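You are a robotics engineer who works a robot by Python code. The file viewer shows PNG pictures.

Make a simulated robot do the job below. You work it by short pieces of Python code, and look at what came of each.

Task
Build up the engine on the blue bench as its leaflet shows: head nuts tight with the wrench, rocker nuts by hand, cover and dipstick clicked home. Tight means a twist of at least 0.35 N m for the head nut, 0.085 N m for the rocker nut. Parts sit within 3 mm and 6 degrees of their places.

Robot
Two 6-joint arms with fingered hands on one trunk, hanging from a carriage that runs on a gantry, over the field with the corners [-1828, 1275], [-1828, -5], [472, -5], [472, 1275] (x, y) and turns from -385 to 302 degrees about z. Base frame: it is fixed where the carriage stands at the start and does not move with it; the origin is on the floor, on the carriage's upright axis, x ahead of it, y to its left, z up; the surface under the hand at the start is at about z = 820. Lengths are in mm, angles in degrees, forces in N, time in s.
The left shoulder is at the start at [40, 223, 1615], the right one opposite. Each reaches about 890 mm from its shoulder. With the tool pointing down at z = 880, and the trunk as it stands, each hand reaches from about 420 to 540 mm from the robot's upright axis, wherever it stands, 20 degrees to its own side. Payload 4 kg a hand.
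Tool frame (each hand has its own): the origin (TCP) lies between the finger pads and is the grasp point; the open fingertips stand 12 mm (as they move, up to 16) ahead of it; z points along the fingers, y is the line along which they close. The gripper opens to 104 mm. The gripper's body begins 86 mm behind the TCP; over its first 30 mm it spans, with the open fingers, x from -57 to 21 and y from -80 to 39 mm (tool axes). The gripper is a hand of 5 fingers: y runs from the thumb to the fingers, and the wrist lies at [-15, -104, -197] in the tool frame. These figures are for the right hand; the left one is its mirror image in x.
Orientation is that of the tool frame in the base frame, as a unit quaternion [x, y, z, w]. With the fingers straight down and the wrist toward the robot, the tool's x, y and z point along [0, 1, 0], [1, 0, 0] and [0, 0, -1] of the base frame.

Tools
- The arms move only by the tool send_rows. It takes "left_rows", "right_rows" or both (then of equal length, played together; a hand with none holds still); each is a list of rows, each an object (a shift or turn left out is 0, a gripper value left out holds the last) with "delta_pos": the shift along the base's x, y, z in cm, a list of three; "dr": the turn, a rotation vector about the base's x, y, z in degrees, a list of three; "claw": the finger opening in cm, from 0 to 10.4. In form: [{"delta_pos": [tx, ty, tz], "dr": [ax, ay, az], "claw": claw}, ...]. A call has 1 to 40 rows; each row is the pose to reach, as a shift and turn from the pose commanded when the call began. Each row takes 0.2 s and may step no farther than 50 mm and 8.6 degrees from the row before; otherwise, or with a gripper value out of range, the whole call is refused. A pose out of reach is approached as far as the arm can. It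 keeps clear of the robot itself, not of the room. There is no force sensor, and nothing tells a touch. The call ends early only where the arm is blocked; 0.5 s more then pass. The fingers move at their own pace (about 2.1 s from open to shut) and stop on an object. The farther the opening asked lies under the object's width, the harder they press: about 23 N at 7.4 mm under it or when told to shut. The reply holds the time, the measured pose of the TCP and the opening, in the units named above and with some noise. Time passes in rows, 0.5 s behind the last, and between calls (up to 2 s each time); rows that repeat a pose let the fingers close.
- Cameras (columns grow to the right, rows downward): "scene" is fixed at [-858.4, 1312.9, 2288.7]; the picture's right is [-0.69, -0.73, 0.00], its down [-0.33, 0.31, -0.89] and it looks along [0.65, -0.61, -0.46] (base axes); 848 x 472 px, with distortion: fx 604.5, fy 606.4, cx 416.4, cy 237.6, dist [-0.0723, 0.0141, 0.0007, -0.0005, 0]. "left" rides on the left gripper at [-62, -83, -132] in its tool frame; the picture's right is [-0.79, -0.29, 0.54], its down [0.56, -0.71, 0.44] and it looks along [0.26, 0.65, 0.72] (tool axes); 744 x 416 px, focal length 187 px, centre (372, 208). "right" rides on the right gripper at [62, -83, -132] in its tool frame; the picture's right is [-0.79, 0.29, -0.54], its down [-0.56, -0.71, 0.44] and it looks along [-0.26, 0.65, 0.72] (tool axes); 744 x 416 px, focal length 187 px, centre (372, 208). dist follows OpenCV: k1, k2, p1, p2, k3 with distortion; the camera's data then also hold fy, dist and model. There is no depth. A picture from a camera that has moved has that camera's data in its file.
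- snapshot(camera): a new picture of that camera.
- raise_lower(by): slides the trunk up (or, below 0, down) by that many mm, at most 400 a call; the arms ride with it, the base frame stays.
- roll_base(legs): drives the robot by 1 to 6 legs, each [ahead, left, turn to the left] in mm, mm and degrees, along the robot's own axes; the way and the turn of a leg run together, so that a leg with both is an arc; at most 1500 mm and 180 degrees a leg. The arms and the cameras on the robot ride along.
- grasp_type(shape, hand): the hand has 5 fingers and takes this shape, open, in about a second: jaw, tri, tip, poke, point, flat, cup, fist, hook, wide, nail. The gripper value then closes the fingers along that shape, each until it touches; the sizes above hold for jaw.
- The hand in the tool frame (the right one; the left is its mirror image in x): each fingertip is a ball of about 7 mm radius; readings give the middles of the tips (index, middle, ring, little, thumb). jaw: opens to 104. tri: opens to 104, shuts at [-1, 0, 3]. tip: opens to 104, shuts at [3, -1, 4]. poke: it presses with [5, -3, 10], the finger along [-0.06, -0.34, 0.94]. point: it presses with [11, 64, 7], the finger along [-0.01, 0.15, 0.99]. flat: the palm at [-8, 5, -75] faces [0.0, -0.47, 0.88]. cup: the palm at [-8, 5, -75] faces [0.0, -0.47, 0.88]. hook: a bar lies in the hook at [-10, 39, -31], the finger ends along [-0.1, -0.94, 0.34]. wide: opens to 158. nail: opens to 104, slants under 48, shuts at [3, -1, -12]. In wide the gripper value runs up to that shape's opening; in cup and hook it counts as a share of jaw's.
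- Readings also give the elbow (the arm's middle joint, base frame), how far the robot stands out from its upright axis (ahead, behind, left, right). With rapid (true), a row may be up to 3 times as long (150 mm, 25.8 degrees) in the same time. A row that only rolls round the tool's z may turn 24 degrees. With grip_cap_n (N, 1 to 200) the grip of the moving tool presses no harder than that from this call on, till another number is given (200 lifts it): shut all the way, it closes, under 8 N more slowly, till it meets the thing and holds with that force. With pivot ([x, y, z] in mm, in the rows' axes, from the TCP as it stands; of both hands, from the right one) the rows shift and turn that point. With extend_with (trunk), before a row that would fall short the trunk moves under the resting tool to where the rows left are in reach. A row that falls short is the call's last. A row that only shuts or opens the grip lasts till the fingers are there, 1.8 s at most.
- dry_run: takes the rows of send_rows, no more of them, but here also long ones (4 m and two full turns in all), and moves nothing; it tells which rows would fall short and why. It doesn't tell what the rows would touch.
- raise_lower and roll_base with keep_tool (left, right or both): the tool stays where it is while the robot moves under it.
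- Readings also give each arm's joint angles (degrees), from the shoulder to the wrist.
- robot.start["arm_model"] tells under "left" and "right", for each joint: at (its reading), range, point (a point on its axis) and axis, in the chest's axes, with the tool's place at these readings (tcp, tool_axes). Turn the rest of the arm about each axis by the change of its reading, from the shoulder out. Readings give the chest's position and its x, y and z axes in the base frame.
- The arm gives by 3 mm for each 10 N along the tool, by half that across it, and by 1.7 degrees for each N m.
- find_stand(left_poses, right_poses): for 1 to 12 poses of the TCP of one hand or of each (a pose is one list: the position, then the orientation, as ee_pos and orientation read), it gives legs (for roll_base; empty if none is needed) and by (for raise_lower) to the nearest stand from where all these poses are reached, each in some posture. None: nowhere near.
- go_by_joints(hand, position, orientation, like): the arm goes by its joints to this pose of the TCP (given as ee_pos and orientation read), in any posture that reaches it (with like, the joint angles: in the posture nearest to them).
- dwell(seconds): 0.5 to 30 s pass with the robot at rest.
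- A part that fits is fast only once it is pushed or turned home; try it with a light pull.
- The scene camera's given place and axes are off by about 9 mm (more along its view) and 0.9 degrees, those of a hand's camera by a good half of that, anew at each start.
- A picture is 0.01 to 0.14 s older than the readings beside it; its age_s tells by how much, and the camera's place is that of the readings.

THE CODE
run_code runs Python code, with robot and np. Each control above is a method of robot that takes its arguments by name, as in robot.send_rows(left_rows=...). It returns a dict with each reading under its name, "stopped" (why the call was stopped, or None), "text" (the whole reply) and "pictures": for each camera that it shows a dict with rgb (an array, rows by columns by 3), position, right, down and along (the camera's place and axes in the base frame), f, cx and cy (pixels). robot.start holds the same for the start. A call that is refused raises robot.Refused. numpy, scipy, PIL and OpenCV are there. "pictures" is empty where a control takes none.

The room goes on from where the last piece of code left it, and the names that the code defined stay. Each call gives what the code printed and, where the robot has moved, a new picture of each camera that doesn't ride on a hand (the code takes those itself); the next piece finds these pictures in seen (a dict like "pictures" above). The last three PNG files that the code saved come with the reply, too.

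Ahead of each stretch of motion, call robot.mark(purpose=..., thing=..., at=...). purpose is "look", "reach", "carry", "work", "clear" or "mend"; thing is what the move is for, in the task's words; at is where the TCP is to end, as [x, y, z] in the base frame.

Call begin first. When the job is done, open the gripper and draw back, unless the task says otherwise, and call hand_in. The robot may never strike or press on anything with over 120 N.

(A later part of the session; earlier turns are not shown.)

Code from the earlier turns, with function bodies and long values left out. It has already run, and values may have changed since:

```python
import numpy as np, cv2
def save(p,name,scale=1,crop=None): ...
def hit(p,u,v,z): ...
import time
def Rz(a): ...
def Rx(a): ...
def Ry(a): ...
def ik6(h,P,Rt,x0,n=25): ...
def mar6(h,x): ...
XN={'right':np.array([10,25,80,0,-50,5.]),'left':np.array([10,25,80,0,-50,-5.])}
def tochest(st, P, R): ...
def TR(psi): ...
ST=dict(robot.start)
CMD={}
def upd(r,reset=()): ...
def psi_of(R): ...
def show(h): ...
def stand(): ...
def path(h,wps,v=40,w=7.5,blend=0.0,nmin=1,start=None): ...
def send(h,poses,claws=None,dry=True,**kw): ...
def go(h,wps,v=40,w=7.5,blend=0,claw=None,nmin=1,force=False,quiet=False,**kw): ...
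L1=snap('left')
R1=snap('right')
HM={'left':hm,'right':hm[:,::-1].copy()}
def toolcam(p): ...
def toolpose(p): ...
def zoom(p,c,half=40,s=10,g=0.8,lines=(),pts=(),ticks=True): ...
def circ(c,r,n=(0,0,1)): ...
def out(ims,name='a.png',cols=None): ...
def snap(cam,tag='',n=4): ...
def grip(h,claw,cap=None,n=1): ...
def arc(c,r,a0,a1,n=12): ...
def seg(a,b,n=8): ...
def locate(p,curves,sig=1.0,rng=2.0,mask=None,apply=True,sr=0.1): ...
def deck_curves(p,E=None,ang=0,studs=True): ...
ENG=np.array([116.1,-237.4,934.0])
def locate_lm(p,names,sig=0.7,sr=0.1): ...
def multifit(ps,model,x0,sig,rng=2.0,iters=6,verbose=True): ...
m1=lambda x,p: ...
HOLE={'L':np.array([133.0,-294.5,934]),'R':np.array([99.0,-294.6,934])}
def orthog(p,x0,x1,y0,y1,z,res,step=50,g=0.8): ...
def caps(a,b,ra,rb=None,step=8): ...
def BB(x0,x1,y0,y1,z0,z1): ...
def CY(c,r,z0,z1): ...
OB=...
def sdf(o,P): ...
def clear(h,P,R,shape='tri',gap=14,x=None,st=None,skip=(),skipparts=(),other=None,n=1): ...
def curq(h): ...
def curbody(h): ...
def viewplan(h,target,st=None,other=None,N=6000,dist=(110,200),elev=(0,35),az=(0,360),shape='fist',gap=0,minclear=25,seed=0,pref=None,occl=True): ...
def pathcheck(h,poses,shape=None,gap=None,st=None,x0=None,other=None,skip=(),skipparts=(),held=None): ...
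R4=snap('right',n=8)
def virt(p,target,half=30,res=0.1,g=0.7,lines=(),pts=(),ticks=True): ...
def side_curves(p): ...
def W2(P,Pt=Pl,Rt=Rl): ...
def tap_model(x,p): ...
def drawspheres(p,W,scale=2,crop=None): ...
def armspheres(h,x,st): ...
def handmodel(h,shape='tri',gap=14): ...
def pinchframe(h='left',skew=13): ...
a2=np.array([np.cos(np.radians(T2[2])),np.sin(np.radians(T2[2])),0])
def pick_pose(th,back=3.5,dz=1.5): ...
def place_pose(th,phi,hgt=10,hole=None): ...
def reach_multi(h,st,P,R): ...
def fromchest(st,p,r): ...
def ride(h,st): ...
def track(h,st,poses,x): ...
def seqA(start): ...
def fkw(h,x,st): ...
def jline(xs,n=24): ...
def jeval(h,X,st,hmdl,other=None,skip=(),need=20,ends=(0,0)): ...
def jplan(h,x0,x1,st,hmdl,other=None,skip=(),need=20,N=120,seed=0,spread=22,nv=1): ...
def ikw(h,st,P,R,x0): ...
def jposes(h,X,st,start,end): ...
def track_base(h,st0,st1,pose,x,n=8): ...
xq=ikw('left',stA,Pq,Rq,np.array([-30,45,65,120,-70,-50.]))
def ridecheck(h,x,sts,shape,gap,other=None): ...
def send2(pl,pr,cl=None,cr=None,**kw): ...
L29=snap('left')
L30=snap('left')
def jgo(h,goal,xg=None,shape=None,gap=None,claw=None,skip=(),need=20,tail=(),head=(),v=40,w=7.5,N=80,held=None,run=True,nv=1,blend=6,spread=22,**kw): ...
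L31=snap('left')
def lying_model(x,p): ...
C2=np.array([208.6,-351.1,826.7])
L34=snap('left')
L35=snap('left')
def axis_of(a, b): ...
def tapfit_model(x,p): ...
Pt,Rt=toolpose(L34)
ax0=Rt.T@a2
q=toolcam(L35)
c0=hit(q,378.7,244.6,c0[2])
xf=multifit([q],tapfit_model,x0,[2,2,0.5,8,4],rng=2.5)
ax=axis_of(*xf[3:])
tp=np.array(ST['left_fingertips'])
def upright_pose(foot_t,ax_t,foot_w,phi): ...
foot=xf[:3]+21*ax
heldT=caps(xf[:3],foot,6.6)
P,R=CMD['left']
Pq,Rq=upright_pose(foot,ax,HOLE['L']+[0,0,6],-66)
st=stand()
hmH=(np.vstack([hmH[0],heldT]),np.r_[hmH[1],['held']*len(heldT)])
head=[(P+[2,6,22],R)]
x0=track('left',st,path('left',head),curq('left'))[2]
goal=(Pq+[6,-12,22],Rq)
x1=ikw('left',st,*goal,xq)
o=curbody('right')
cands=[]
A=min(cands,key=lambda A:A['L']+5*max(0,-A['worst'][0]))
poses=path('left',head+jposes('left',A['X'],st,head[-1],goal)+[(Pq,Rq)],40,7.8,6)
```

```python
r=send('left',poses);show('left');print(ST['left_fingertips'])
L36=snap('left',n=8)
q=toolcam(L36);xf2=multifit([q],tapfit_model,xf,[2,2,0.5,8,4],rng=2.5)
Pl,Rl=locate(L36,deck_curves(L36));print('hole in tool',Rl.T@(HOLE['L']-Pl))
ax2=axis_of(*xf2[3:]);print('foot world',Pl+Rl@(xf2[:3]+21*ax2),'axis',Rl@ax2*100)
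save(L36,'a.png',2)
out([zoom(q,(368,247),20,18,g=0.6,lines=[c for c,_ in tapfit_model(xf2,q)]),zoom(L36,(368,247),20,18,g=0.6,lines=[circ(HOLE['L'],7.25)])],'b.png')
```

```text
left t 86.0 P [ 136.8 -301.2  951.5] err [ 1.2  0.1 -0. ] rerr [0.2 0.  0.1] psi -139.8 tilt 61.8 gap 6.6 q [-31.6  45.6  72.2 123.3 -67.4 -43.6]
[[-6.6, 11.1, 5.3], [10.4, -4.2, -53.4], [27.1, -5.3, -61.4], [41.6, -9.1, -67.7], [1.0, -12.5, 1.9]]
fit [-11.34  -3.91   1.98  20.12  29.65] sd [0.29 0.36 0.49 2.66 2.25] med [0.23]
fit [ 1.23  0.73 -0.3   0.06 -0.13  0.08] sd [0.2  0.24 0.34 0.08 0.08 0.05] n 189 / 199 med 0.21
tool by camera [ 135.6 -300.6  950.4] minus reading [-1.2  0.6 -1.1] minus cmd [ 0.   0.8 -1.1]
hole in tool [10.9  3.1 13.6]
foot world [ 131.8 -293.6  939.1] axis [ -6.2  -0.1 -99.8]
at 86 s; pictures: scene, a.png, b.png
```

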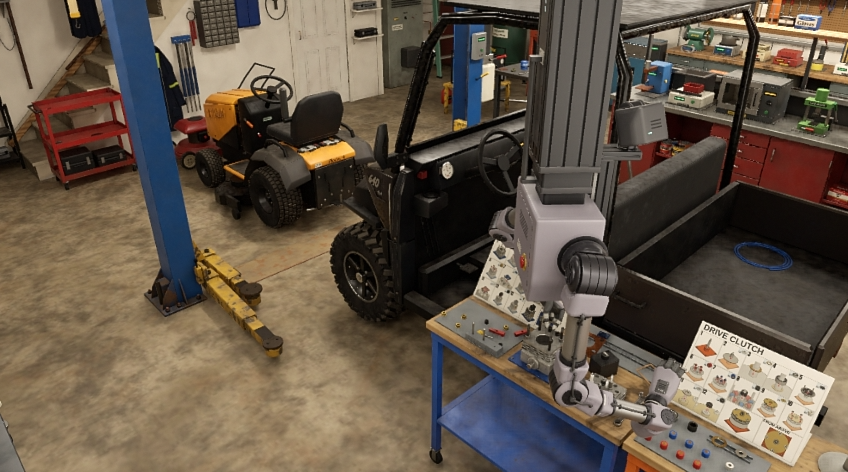

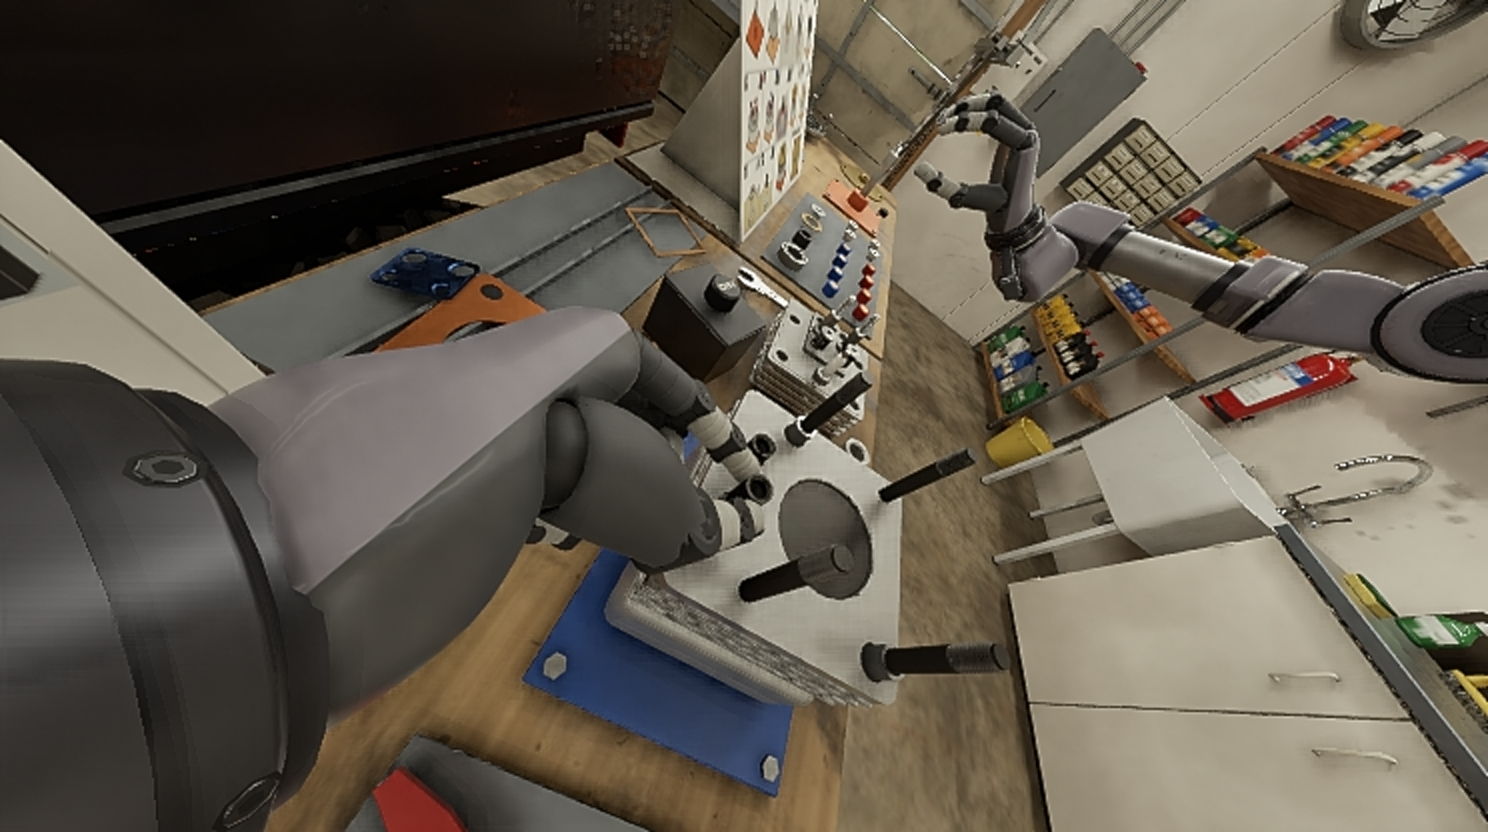

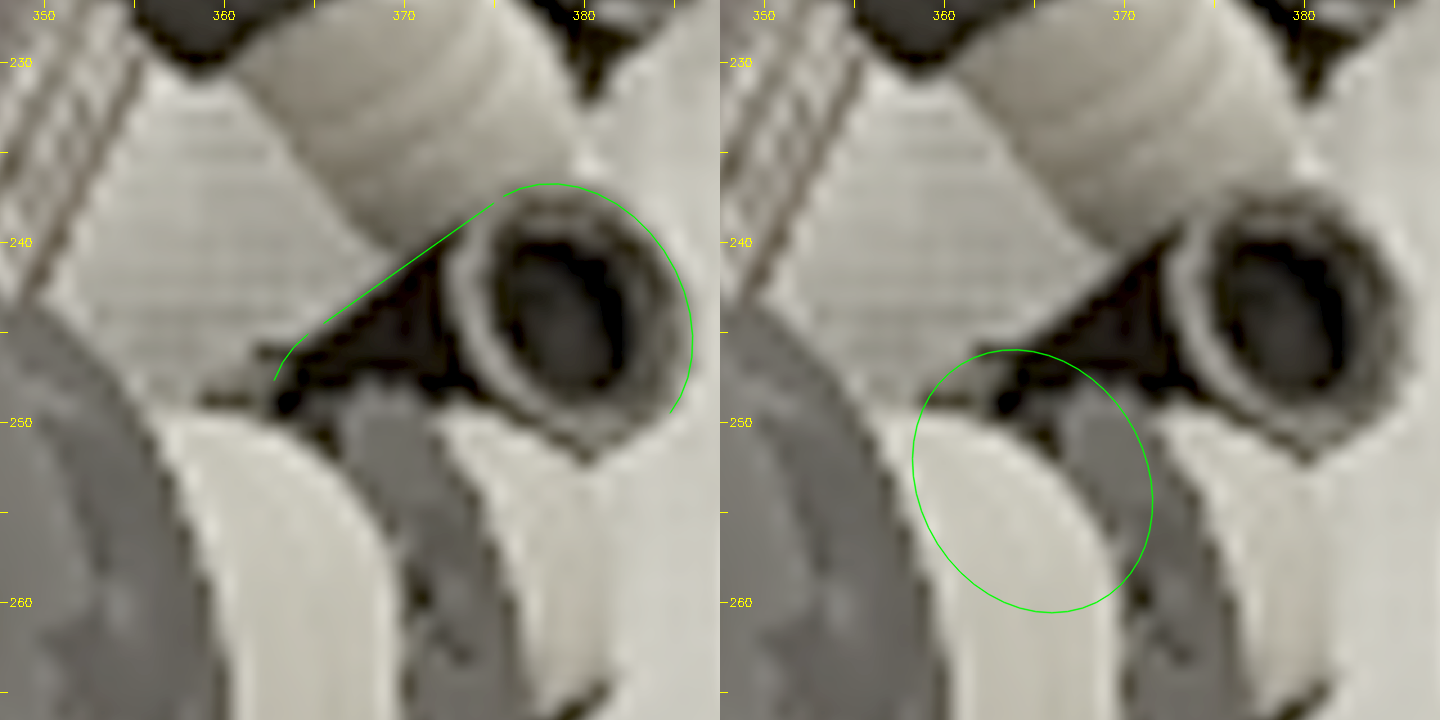

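```python
P,R=CMD['left']
P1=P+[0.6,-0.9,0]
r=go('left',[(P1+[0,0,-2],R),(P1+[0,0,-8.3],R)],v=2.5);print(ST['left_fingertips'])
L37=snap('left',n=8)
q=toolcam(L37);xf3=multifit([q],tapfit_model,xf2,[2,2,0.5,8,4],rng=2.5)
Pl,Rl=locate(L37,deck_curves(L37));ax2=axis_of(*xf3[3:]);print('cup',Pl+Rl@xf3[:3],'foot world',Pl+Rl@(xf3[:3]+21*ax2),'axis',Rl@ax2*100)
out([zoom(L36,(368,247),20,18,g=0.6),zoom(L37,(368,247),20,18,g=0.6,lines=[circ(HOLE['L'],7.25)])],'b.png')
```

```text
left t 87.2 P [ 137.4 -301.9  942.5] err [ 1.2  0.3 -0.7] rerr [0.4 0.  0.2] psi -139.7 tilt 61.9 gap 6.7 q [-29.7  44.4  69.5 122.  -68.9 -44.3]
[[-6.0, 11.9, 3.7], [10.4, -4.2, -53.4], [27.1, -5.3, -61.4], [41.6, -9.1, -67.7], [0.2, -12.4, 2.8]]
fit [-11.28  -4.68   2.06  27.41  28.94] sd [0.25 0.33 0.49 2.02 1.81] med [0.19]
fit [ 1.27  1.19  0.18  0.09 -0.15  0.06] sd [0.19 0.23 0.33 0.08 0.08 0.05] n 190 / 209 med 0.26
tool by camera [ 136.8 -301.2  942.3] minus reading [-0.6  0.7 -0.2] minus cmd [ 0.6  1.  -0.9]
cup [ 134.9 -293.8  952.1] foot world [ 131.5 -294.8  931.4] axis [-16.1  -4.9 -98.6]
at 87 s; pictures: scene, b.png
```

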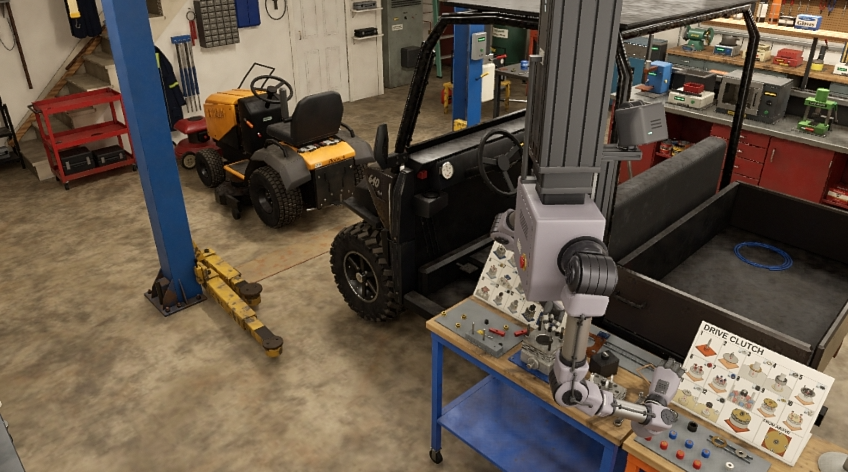

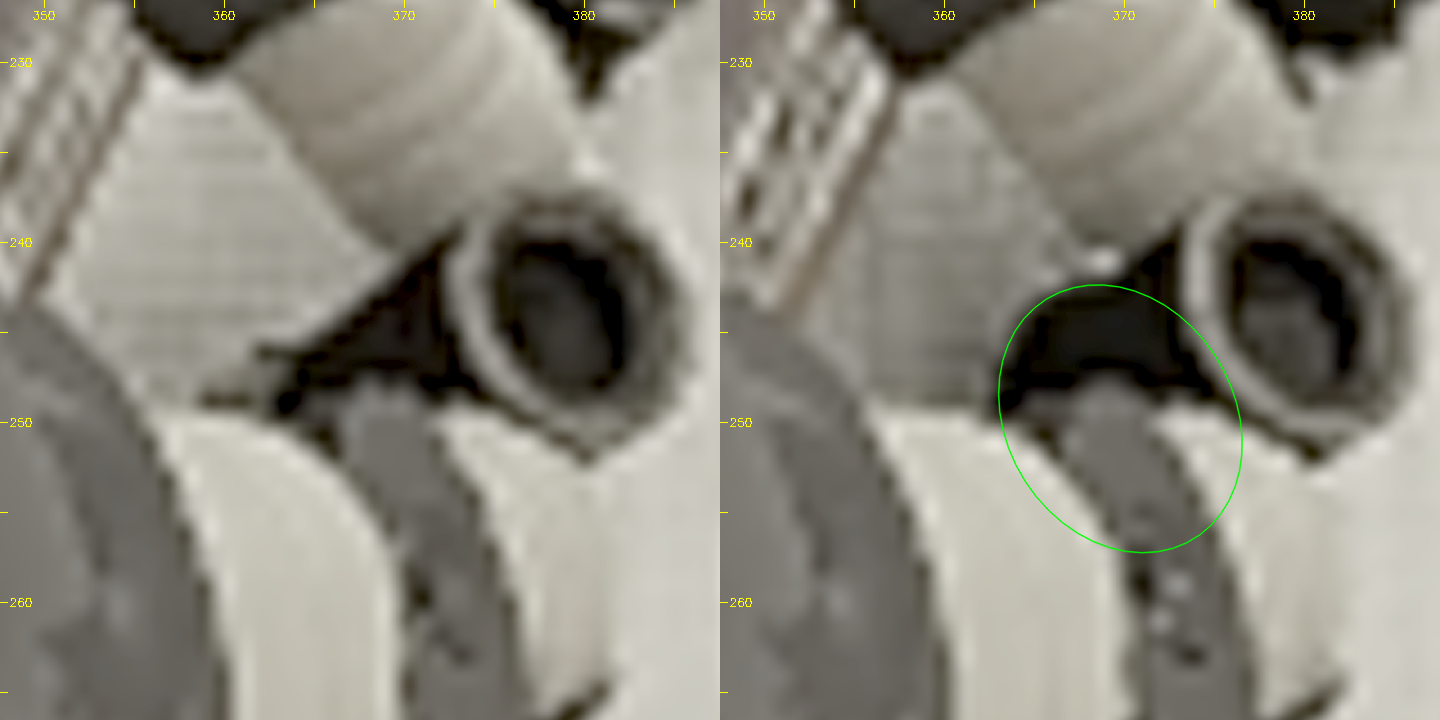

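```python
robot.mark(purpose='clear',thing='second tappet',at=[160,-345,1010])
r=grip('left',21)
L38=snap('left',n=8);Pl,Rl=locate(L38,deck_curves(L38))
out([zoom(L38,(372,245),30,14,g=0.6,lines=[circ(HOLE['L']+[0,0,13],6.5),circ(HOLE['R']+[0,0,13],6.5)])],'b.png')
```

```text
gap 18.7 tips [[-7.7, 17.2, 4.9], [10.2, -3.9, -46.9], [-0.9, -19.3, 3.5]] t 88.7
fit [ 1.44  1.02  0.28  0.06 -0.14  0.04] sd [0.19 0.22 0.33 0.08 0.08 0.04] n 192 / 209 med 0.25
tool by camera [ 137.  -301.4  942.5] minus reading [-0.5  0.5 -0.1] minus cmd [ 0.8  0.8 -0.7]
at 89 s; pictures: scene, b.png
```

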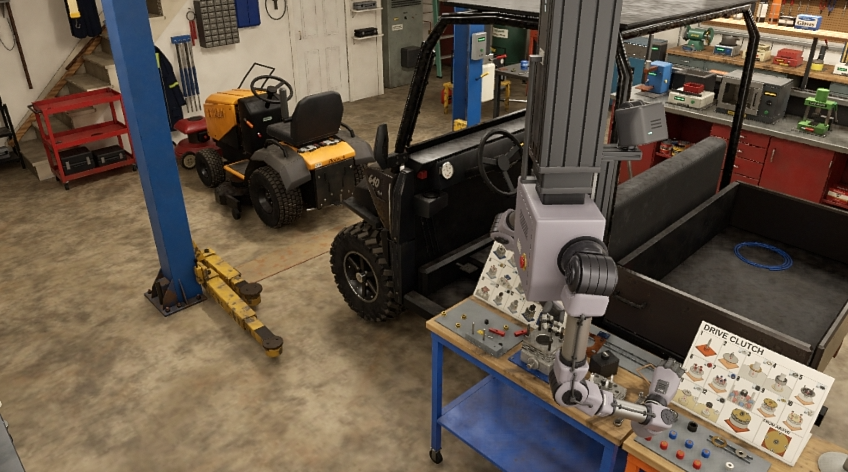

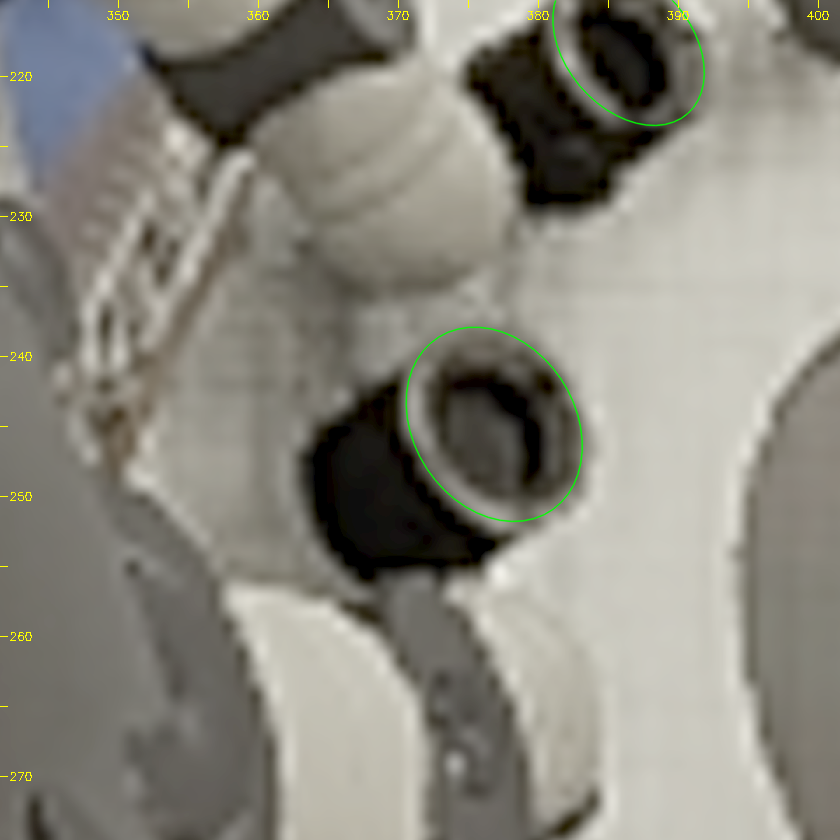

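```python
OB['tapL']=CY(HOLE['L'],6.6,934,948)
def poseR(x): return Rz(x[3])@Rx(x[4])@Ry(x[5])
def gasket_local(rb=33,rs=7.5,rt=7.5,w=62,f=50,b=76):
    cs=[arc([0,0,0],rb,0,360,48)]+[arc([sx*48,sy*36,0],rs,0,360,16) for sx in(1,-1) for sy in(1,-1)]+[arc([sx*17,-57.1,0],rt,0,360,16) for sx in(1,-1)]
    cs+=[seg([-w+8,f,0],[w-8,f,0],16),seg([-w+8,-b,0],[w-8,-b,0],16),seg([w,f-8,0],[w,-b+8,0],16),seg([-w,f-8,0],[-w,-b+8,0],16)]
    return cs
def gasket_model(x,p):
    R=poseR(x);return [(x[:3]+c@R.T,0) for c in gasket_local(*x[6:])]
for p in (L29,L30): locate_lm(p,['nutC','rk2','hole'])
def orange_mask(p,d=4):
    h=cv2.cvtColor(p['rgb'],cv2.COLOR_RGB2HSV);m=(h[...,0]<16)&(h[...,0]>5)&(h[...,1]>140)&(h[...,2]>60)
    return cv2.dilate(m.astype(np.uint8),np.ones((d,d),np.uint8))
ps=[R4,L29,L30,L31,L1,R1]
for p in ps: p['mask']=orange_mask(p,7)
x=np.array([69,-467,829.5,186,6,0,33,7.5,7.5,62,50,76.])
x=multifit(ps,gasket_model,x,[4,4,4,3,3,3,1,.5,.5,1,1,1],rng=5,iters=6)
x=multifit(ps,gasket_model,x,[4,4,4,3,3,3,1,.5,.5,1,1,1],rng=2,iters=4);GK=x.copy()
for p in ps: p['mask']=None
out([virt(p,[70,-465,830],100,0.28,lines=[c for c,_ in gasket_model(x,p)]) for p in (R4,L30,L31,L36)],'a.png',cols=2)
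print([x[:3]+poseR(x)@np.array(c) for c in [(62,50,0),(-62,50,0),(62,-76,0),(-62,-76,0)]])
```

```text
fit [-0.5  -0.15  0.43  0.02  0.04  0.02] sd [0.44 0.44 0.47 0.08 0.08 0.07] n 49 / 49 med 0.1
tool by camera [ 267.2 -317.8 1000.4] minus reading [-0.7  0.6  1.1] minus cmd [-0.8  0.2  0.4]
fit [-0.59 -0.19  0.07  0.    0.06  0.02] sd [0.44 0.44 0.45 0.07 0.08 0.07] n 52 / 52 med 0.1
tool by camera [ 268.1 -318.2 1000. ] minus reading [-0.4  0.6  0. ] minus cmd [-0.4  0.6  0. ]
fit [  67.27 -467.07  831.31  186.86    7.84    0.23   32.46    7.31    7.37   61.91   51.21   75.17] sd [0.04 0.05 0.07 0.05 0.08 0.08 0.05 0.04 0.06 0.05 0.12 0.09] med [0.5  0.28 0.3  2.14 0.6  0.71]
fit [  67.28 -467.03  831.34  186.83    7.93    0.25   32.47    7.31    7.37   61.97   51.18   75.14] sd [0.04 0.05 0.06 0.04 0.08 0.08 0.05 0.04 0.06 0.05 0.12 0.08] med [0.4  0.29 0.31 0.43 0.31 0.41]
[array([  11.6, -523.6,  838. ]), array([ 134.7, -508.8,  838.5]), array([  -3.2, -399.7,  820.6]), array([ 119.9, -384.9,  821.1])]
at 89 s; pictures: a.png
```

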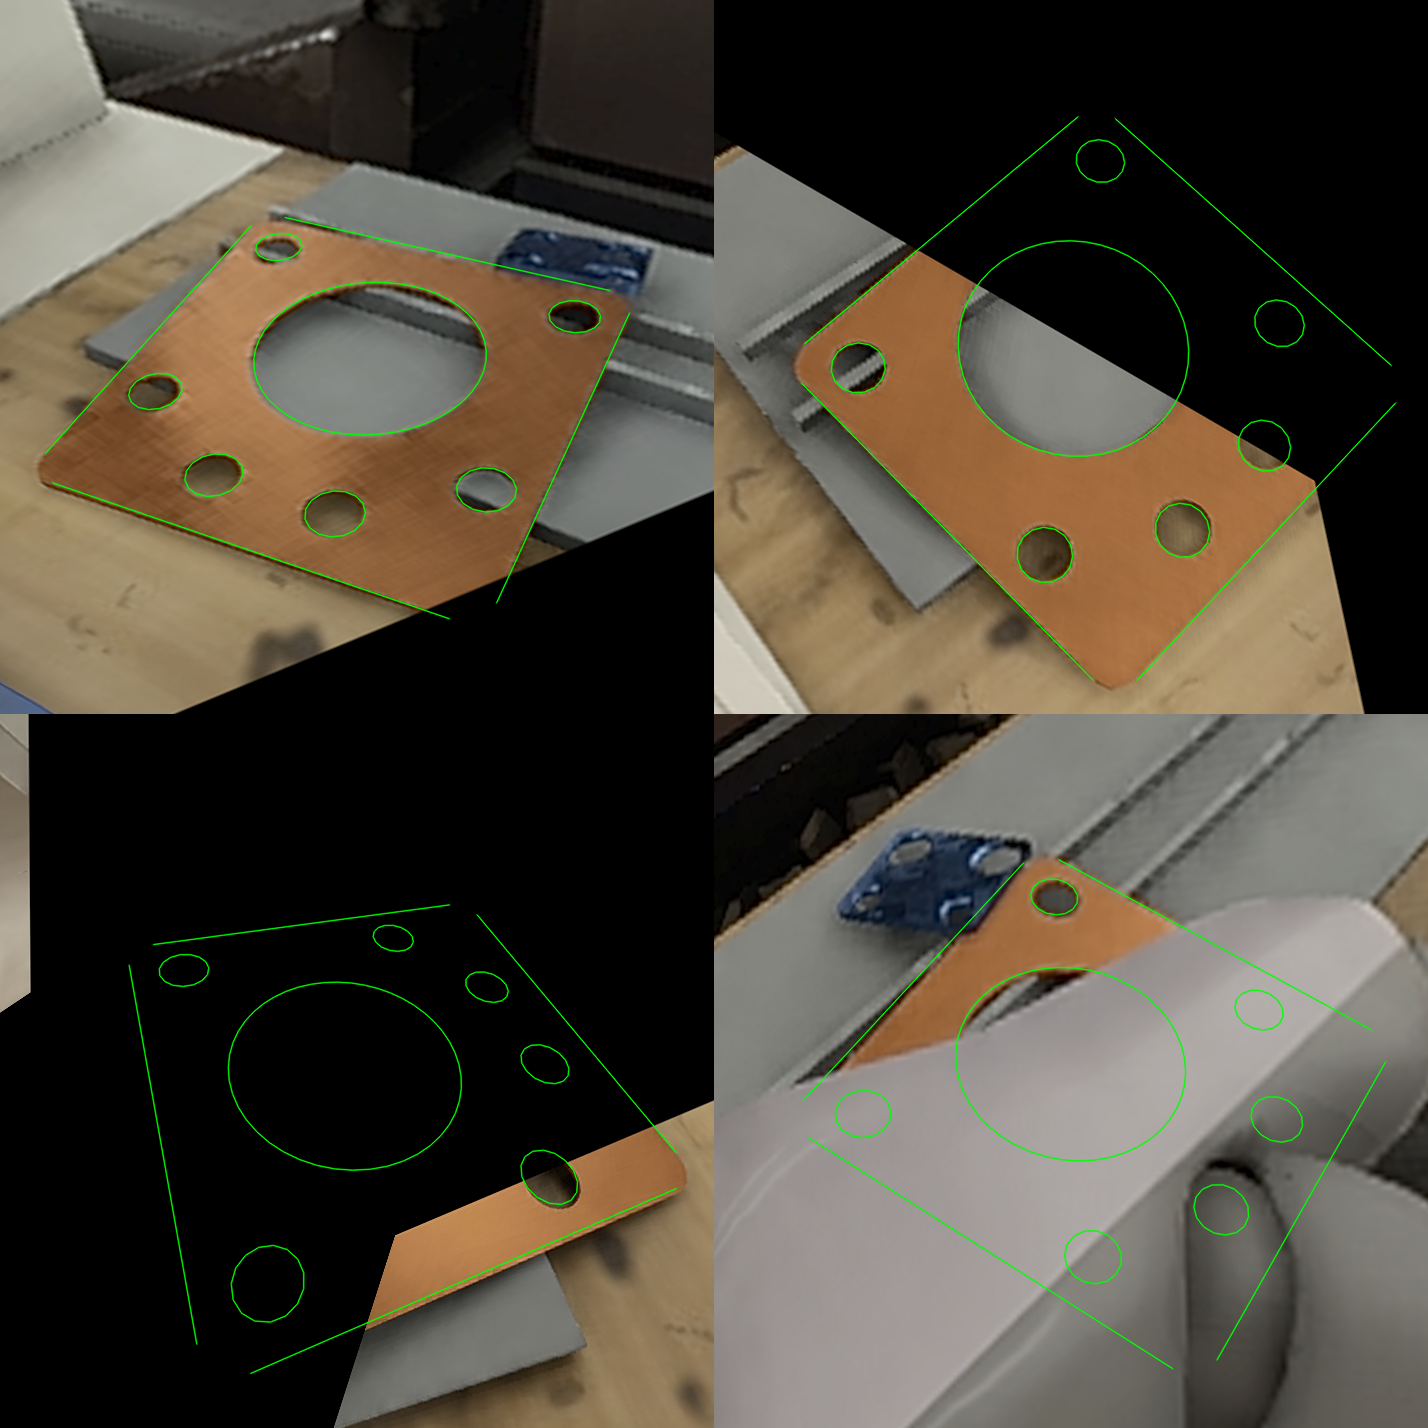

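```python
RG=poseR(GK);PG=GK[:3].copy()
def gasket_grasp(c=6,beta=9.0,dz=0.0):
    # tool frame relative to the gasket's frame: pinch across the web at local x=-47, fingers outside
    Rl=np.stack([[0,-1,0],[-1,0,0],[0,0,-1.]],1).astype(float)
    Rl=Rx(-beta)@Rl
    inner=-np.sqrt(25**2-c**2);outer=-69.5
    X=np.array([(inner+outer)/2,c,-0.6+dz]);return X-Rl@np.array([0,0,3.3]),Rl
Pl_,Rl_=gasket_grasp();Pg=PG+RG@Pl_;Rg=RG@Rl_;print(Pg,psi_of(Rg),Rg[:,2]*100)
st=stand()
print('pick',reach_multi('left',st,Pg,Rg),clear('left',Pg,Rg,'tri',45,skip=('backtray',),n=3))
for hgt in (75,20,15,10,5):
    Rd=Ry(0);P_=ENG+[0,0,hgt]+Rd@Pl_;R_=Rd@Rl_
    print(hgt,psi_of(R_),reach_multi('left',st,P_,R_),clear('left',P_,R_,'tri',30,n=3))
```

```text
[ 114.5 -467.5  835.1] 6.868484770847689 [   0.2    1.9 -100. ]
pick (np.float64(15.2809848503179), array([  3.9,  11.8,  50.6, -12.6, -83.2, 140.3])) [(2.9, 'table', 'thumbtip'), (22.2, 'leaf', 'middle'), (66.1, 'leafback', 'index')]
75 180.0 (np.float64(1.8788862899709926), array([ -64.1,   49.8,  116.2, -125.2,   10.5,  131.8])) [(20.9, 'studFR', 'indextip'), (28.8, 'studBR', 'middletip'), (61.3, 'studFL', 'thumb')]
20 180.0 (np.float64(8.664282509146155), array([-57.3,  30.9, 102.7, -95.5,  18. ,  84.4])) [(3.8, 'studBR', 'little'), (10.8, 'block', 'indextip'), (18.6, 'studFR', 'indextip')]
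15 180.0 (np.float64(9.294784966540362), array([-56.7,  29.9, 101.6, -94.6,  18.4,  82.6])) [(-1.2, 'studBR', 'little'), (5.8, 'block', 'indextip'), (18.6, 'studFR', 'indextip')]
10 180.0 (np.float64(9.923370907636055), array([-56.1,  29. , 100.5, -93.7,  18.9,  80.7])) [(-6.2, 'studBR', 'little'), (1.0, 'block', 'indextip'), (17.0, 'tube', 'indextip')]
5 180.0 (np.float64(10.550470698019602), array([-55.4,  28.1,  99.4, -92.9,  19.3,  79. ])) [(-9.3, 'studBR', 'little'), (-3.4, 'block', 'indextip'), (12.4, 'tube', 'indextip')]
at 89 s; pictures: none, as the robot has not moved
```

```python
def reach2(h,st,P,R,seeds=None):
    """best margin on the usual wrist branch, kept away from the singularity"""
    sg=1 if h=='left' else -1;p,r=tochest(st,P,R);yaw=(psi_of(r)+180)%360-180
    x,e=ik6(h,p,r,XN[h]+[0,0,0,0,-10,sg*0+yaw*0.8],40)
    if e>0.5: return -min(e,200)/5,x
    return min(mar6(h,x),(x[2]-20)/2,abs(x[4])-12),x
def standsearch(req,xr,yr,hr,zr,N=300,seed=0,top=8,cost=None):
    rng=np.random.default_rng(seed);res=[]
    def ev(st,floor):
        ms=[]
        for h,P,R in req:
            m,x=reach2(h,st,P,R);ms.append(m)
            if m<floor: return -99,ms
        return min(ms)-(cost(st) if cost else 0),ms
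    for i in range(N):
        lo=np.array([xr[0],yr[0],hr[0],zr[0]]);hi=np.array([xr[1],yr[1],hr[1],zr[1]])
        if i>N*0.5 and res:
            b=sorted(res,key=lambda r:-r[0])[rng.integers(min(3,len(res)))][1];st=tuple(np.clip(np.array(b)+rng.normal(size=4)*(hi-lo)*0.07,lo,hi))
        else: st=tuple(rng.uniform(lo,hi))
        m,ms=ev(st,max([r[0] for r in res]+[-10])-10)
        if m>-99: res.append((m,st,ms))
    res.sort(key=lambda r:-r[0])
    for r in res[:top]: print(round(r[0],1),np.array(r[1]),np.array(r[2]))
    return res
Pgp=ENG+Pl_;Rgp=Rl_
reqG=[('left',Pg,Rg),('left',Pg+[0,0,120],Rg),('left',Pgp+[0,0,85],Rgp),('left',Pgp+[0,0,12],Rgp)]
reqH=[('left',np.array([-130,-235,855.]),TR(-88.5)),('left',np.array([-130,-235,980.]),TR(-88.5)),('left',np.array([116,-237,1045.]),TR(0)),('left',np.array([116,-237,970.]),TR(0))]
t0=time.time()
a=standsearch(reqG,(-350,100),(0,250),(-150,-80),(1450,1620),N=400,top=4)
b=standsearch(reqH,(-500,0),(0,300),(-140,-70),(1450,1620),N=400,top=4)
c=standsearch(reqG+reqH,(-450,0),(0,250),(-150,-70),(1450,1620),N=600,top=4);print(time.time()-t0)
```

```text
9.4 [  19.8    0.  -129.5 1564.5] [ 9.7  9.4 10.8 17.5]
9.3 [ -41.4   40.  -126.4 1548.7] [ 9.9  9.8  9.3 16.2]
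9.1 [  31.1    0.  -125.9 1552.6] [ 9.2  9.1  9.1 14.4]
9.0 [  33.7    0.  -126.3 1553.3] [ 9.1  9.   9.3 14.1]
27.6 [-500.    45.5  -73.  1507.2] [27.6 28.1 28.4 29.6]
27.3 [-500.    95.7  -77.4 1501.6] [28.8 31.2 27.3 27.4]
27.0 [-494.5   47.4  -74.1 1504.2] [27.6 27.  27.1 30.6]
26.9 [-500.    35.7  -71.3 1505.7] [26.9 27.5 28.6 29.8]
-0.8 [-346.6   21.2  -85.9 1476.1] [-0.8 19.8 24.2 36.8  9.5 -0.5  9.9 23.3]
-1.8 [-115.4   67.  -132.8 1594.2] [-1.8 20.8 -1.5  9.7 10.7 -1.7 13.3 24. ]
-1.8 [-326.    33.2  -90.3 1497.9] [-1.8 19.1 18.3 36.3  9.3 -0.9 11.6 24.8]
-2.0 [-118.1   42.9 -132.8 1610.6] [-2.  22.9  0.   9.7 10.7 -1.7 18.4 22.3]
26.34432363510132
at 89 s; pictures: none, as the robot has not moved
```

```python
print([round(reach2(h,st,P,R)[0],1) for h,P,R in reqG],[reach2(h,st,P,R)[1] for h,P,R in reqG])
OB['backtray']=BB(-275,150,-590,-427,820,824.5);OB['rails']=BB(-268,145,-526,-491,820,835);OB['guide']=BB(14,66,-566,-520,820,842)
P,R=CMD['left'];e=np.array([np.cos(np.radians(-66)),np.sin(np.radians(-66)),0])
xg=reach2('left',st,Pg+[0,0,100],Rg)[1]
poses=jgo('left',(Pg+[-25,15,130],Rg),xg=xg,gap=21,head=[(P+e*14+[0,0,16],R)],run=False,N=150,nv=2,need=15,spread=25)
print(np.array([p for p,_ in poses])[::3])
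```

```text
[np.float64(15.3), np.float64(6.9), np.float64(-0.6), np.float64(8.7)] [array([  3.9,  11.8,  50.6, -12.6, -83.2, 140.3]), array([  -6.6,   16.9,   85.9,   -7.1, -108.1,  136.5]), array([-66. ,  24.6, 134.4,  30.5, -31.4, -45.5]), array([-57.3,  18. , 121.3,  40.7, -31.4, -61.1])]
plan (2.0, (14.4, 'tapL', 'thumbtip'), 0) {'margin': 3.8, 'clear': (12.9, 'tapL', 'thumbtip', 0), 'jump': 11, 'n': 27, 'x': array([  -6.1,   13.2,   88.6,  -11. , -111.2,  136.1])}
[[ 141.2 -313.7  958.1]
 [ 127.2 -327.  1000.8]
 [  98.6 -371.9 1033.2]
 [  69.7 -419.  1047.1]
 [  50.1 -457.8 1044.6]
 [  41.9 -485.2 1029.4]
 [  45.6 -497.9 1006.4]
 [  60.  -492.4  982.5]
 [  81.3 -466.7  966.9]]
at 89 s; pictures: none, as the robot has not moved
```

```python
for zc in (1580,1615):
    s2=(*st[:3],zc);print(zc,[(round(reach2(h,s2,P,R)[0],1),reach2(h,s2,P,R)[1]) for h,P,R in reqG[1:]])
P,R=CMD['left']
robot.mark(purpose='reach',thing='head gasket',at=[114,-467,835])
xg=reach2('left',st,Pg+[-25,15,100],Rg)[1]
poses=jgo('left',(Pg+[-25,15,100],Rg),xg=xg,gap=21,head=[(P+e*14+[0,0,16],R)],N=200,nv=2,need=15,spread=25)
r=robot.grasp_type(shape='tri',hand='left');upd(r)
L39=snap('left');save(L39,'a.png',2)
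```

```text
1580 [(np.float64(13.9), array([  -4.5,   15.1,   76.8,   -8.8, -101.1,  137.2])), (np.float64(4.5), array([-61.5,  20.7, 127.9,  36.1, -31.8, -54. ])), (np.float64(13.2), array([-52.8,  15.8, 113.7,  45.8, -30.5, -68.6]))]
1615 [(np.float64(20.9), array([ -1.7,  13.6,  67.1, -10.4, -94.1, 138.2])), (np.float64(8.7), array([-57.3,  18. , 121.3,  40.7, -31.4, -61.1])), (np.float64(17.3), array([-48.6,  14.3, 106.2,  51. , -29.3, -75.8]))]
plan (2.0, (14.4, 'tapL', 'thumbtip'), 0) {'margin': 9.2, 'clear': (12.1, 'tapL', 'thumbtip', 0), 'jump': 12, 'n': 28, 'x': array([  -4.9,   12. ,   81.9,  -11.9, -105.8,  137. ])}
left t 94.7 P [  89.6 -451.2  933.5] err [ 0.1  1.3 -1.6] rerr [ 0.2  0.  -0.1] psi 6.8 tilt 1.3 gap 18.8 q [  -5.    12.    82.   -11.8 -105.7  137. ]
at 96 s; pictures: scene, a.png
```

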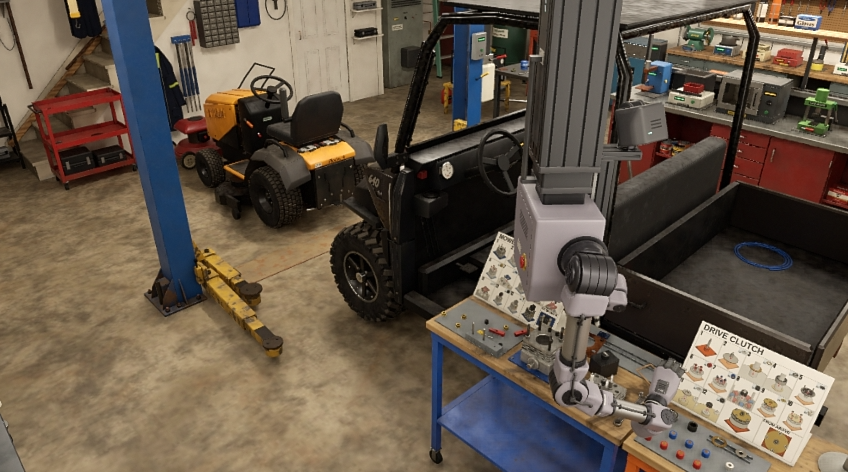

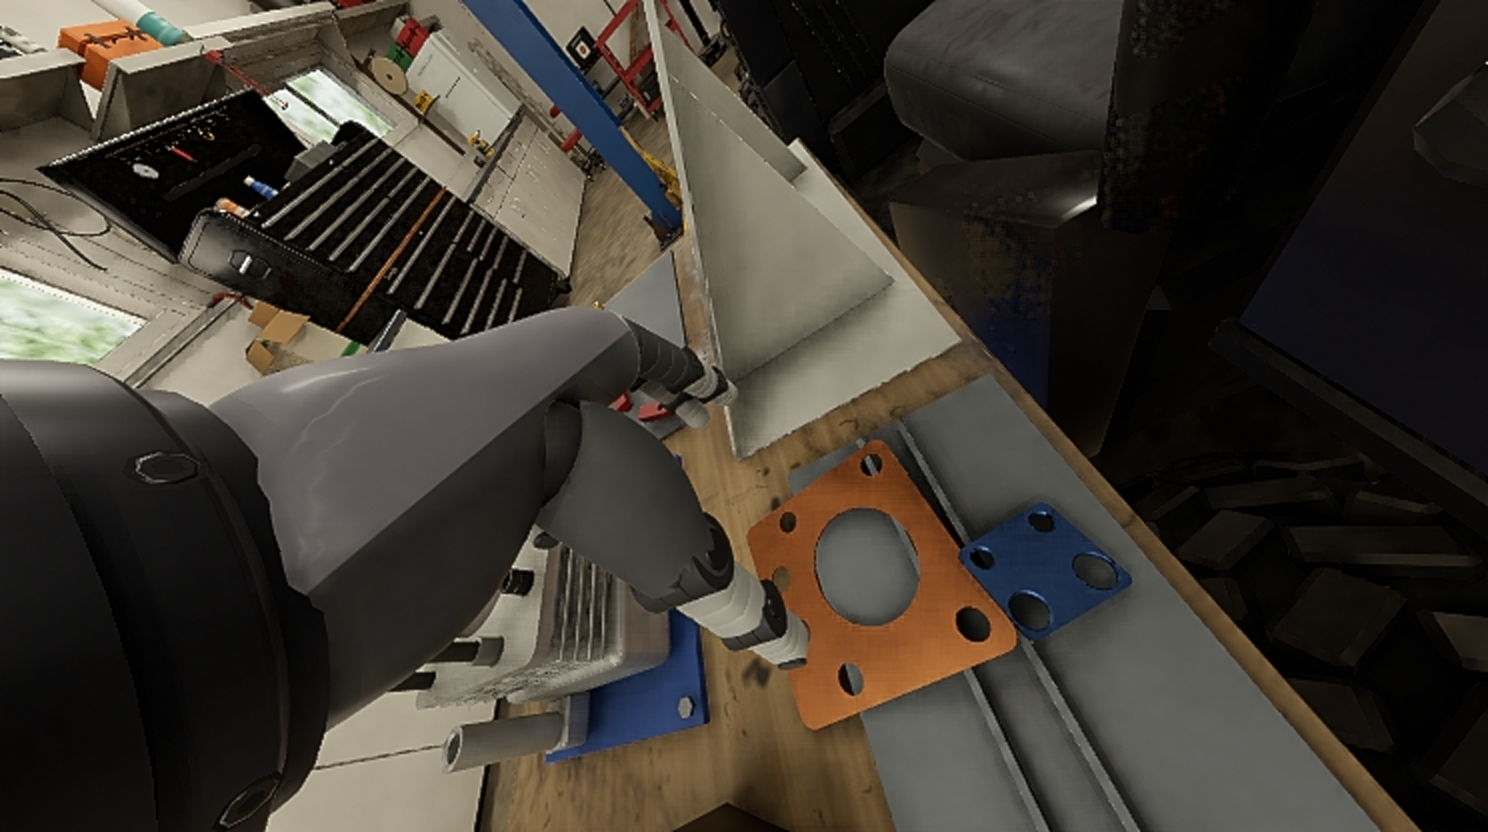

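```python
ps=[L39,L29,L30,R4]
for p in ps: p['mask']=orange_mask(p,7)
def gasket_model(x,p):
    R=poseR(x);return [(x[:3]+c@R.T,0) for c in gasket_local(32.47,7.35,7.35,62,51,75.2)]
xa=multifit([L39],gasket_model,GK[:6],[3,3,0.5,2,1,1],rng=3)
xb=multifit(ps,gasket_model,GK[:6],[3,3,3,2,1,1],rng=3)
for p in ps: p['mask']=None
out([virt(L39,[45,-530,835],45,0.125,g=0.6),virt(R4,[45,-530,835],45,0.125,g=0.6),virt(L36,[45,-530,835],45,0.125,g=0.6),orthog(L39,0,90,-580,-490,833,0.125,step=10,g=0.6)],'a.png',cols=2)
```

```text
fit [  67.61 -467.05  831.26  186.74    7.64   -0.69] sd [0.05 0.07 0.24 0.06 0.19 0.19] med [0.19]
fit [  67.24 -467.06  831.2   186.65    7.67    0.1 ] sd [0.03 0.04 0.06 0.04 0.07 0.08] med [0.29 0.36 0.36 0.38]
at 96 s; pictures: a.png
```

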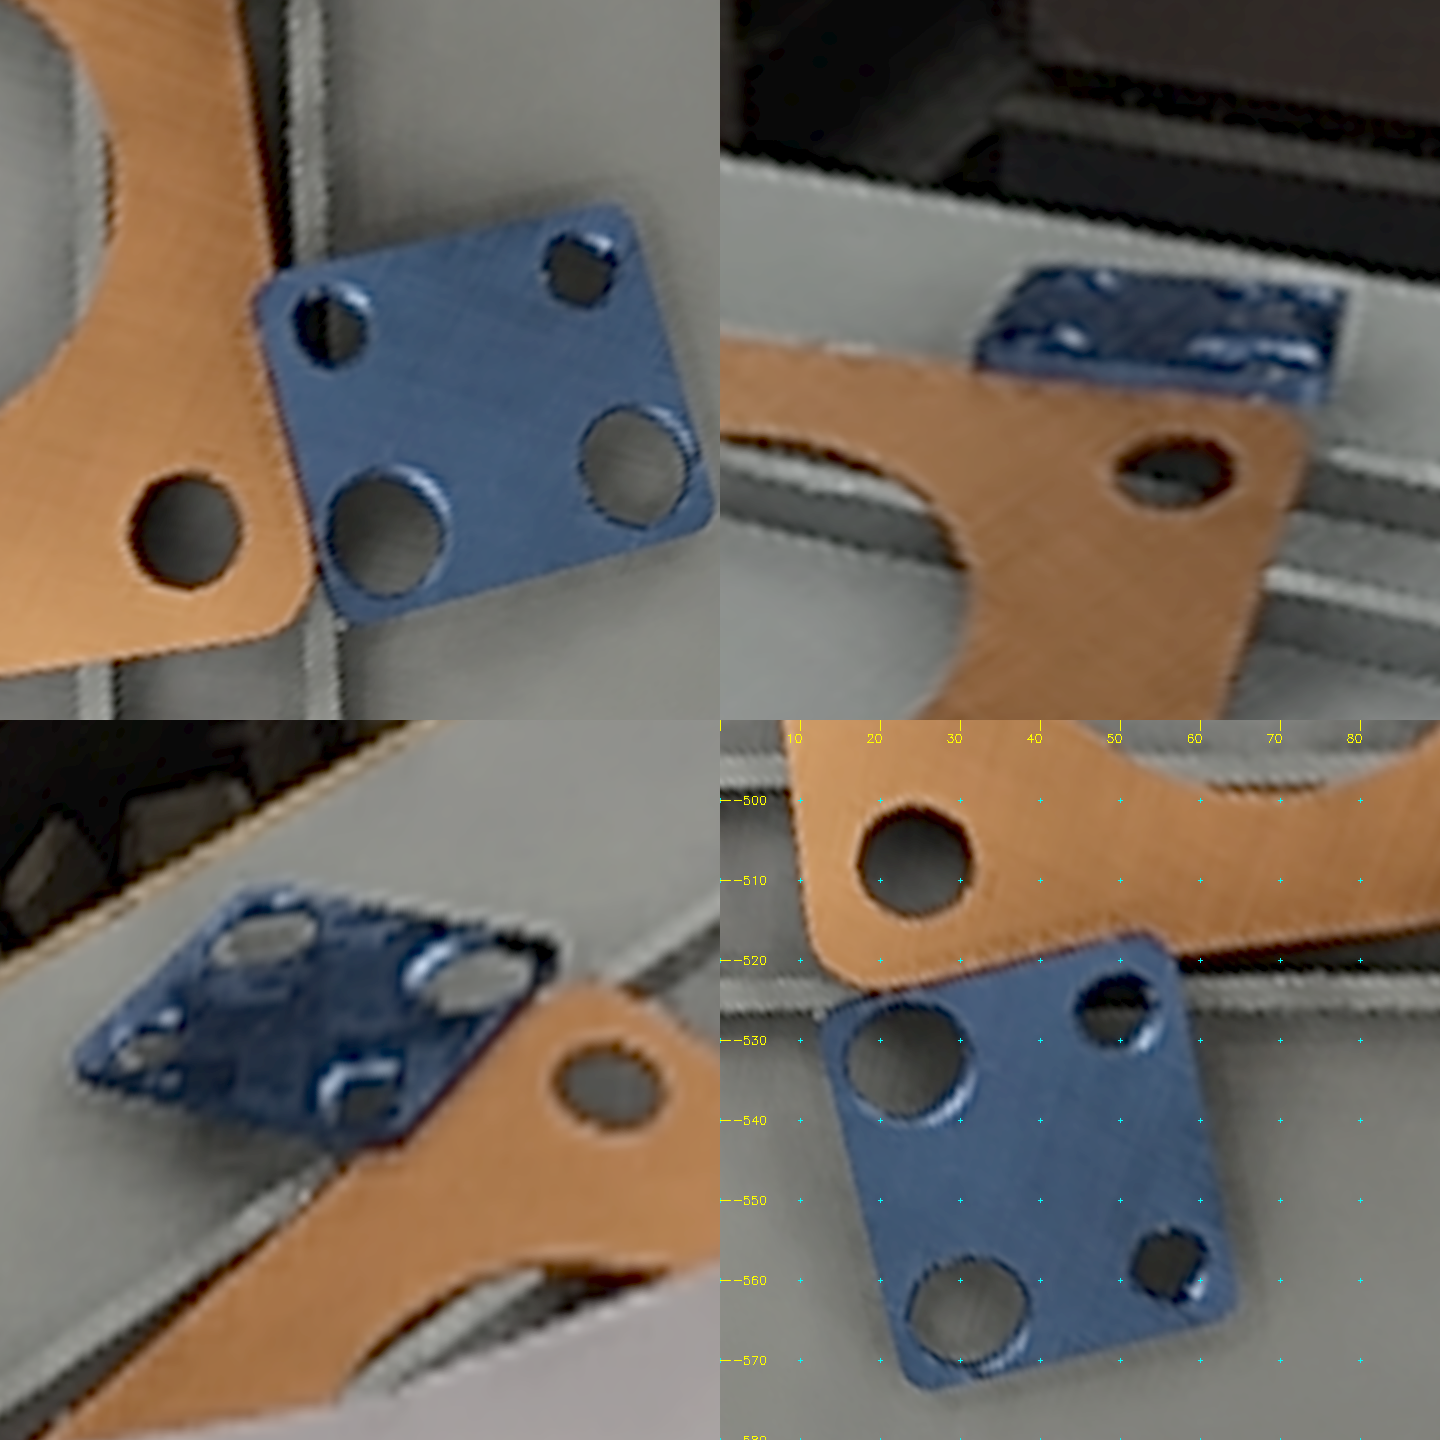

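```python
GK[:6]=xb;RG=poseR(GK);PG=GK[:3].copy()
Pl_,Rl_=gasket_grasp(c=8,beta=8.0);Pg=PG+RG@Pl_;Rg=RG@Rl_;print(Pg)
r=go('left',[(Pg+[0,0,45],Rg),(Pg+[0,0,22],Rg)],claw=45,v=16,blend=8,nmin=7)
L40=snap('left');print(ST['left_fingertips'])
L40['mask']=orange_mask(L40,7)&(HM['left']>0);xa=multifit([L40],gasket_model,GK[:6],[3,3,1,2,1,1],rng=3);L40['mask']=None
Pt,Rt=toolpose(L40);print(Pt,[poseR(xa).T@(Pt+Rt@t-xa[:3]) for t in np.array(ST['left_fingertips'])[[0,1,4]]])
save(L40,'a.png',2)
```

```text
[ 114.4 -469.6  835.1]
left t 97.7 P [ 114.3 -468.7  857.5] err [-0.1  0.9  0.4] rerr [0.2 0.  0.1] psi 6.8 tilt 0.6 gap 46.0 q [  0.9  12.6  59.  -11.7 -88.2 139.4]
[[-8.9, 29.1, 3.5], [9.4, 29.4, 3.5], [25.6, -6.5, -54.7], [42.3, -9.4, -61.1], [-0.5, -31.7, 2.8]]
fit [  68.46 -466.88  831.68  186.75    7.35   -0.79] sd [0.04 0.08 0.15 0.06 0.11 0.19] med [0.18]
[ 114.7 -468.8  857.3] [array([-74.5,  18.9,  20.8]), array([-74.8,   0.8,  23.4]), array([-13.7,  10.7,  21.8])]
at 98 s; pictures: scene, a.png
```

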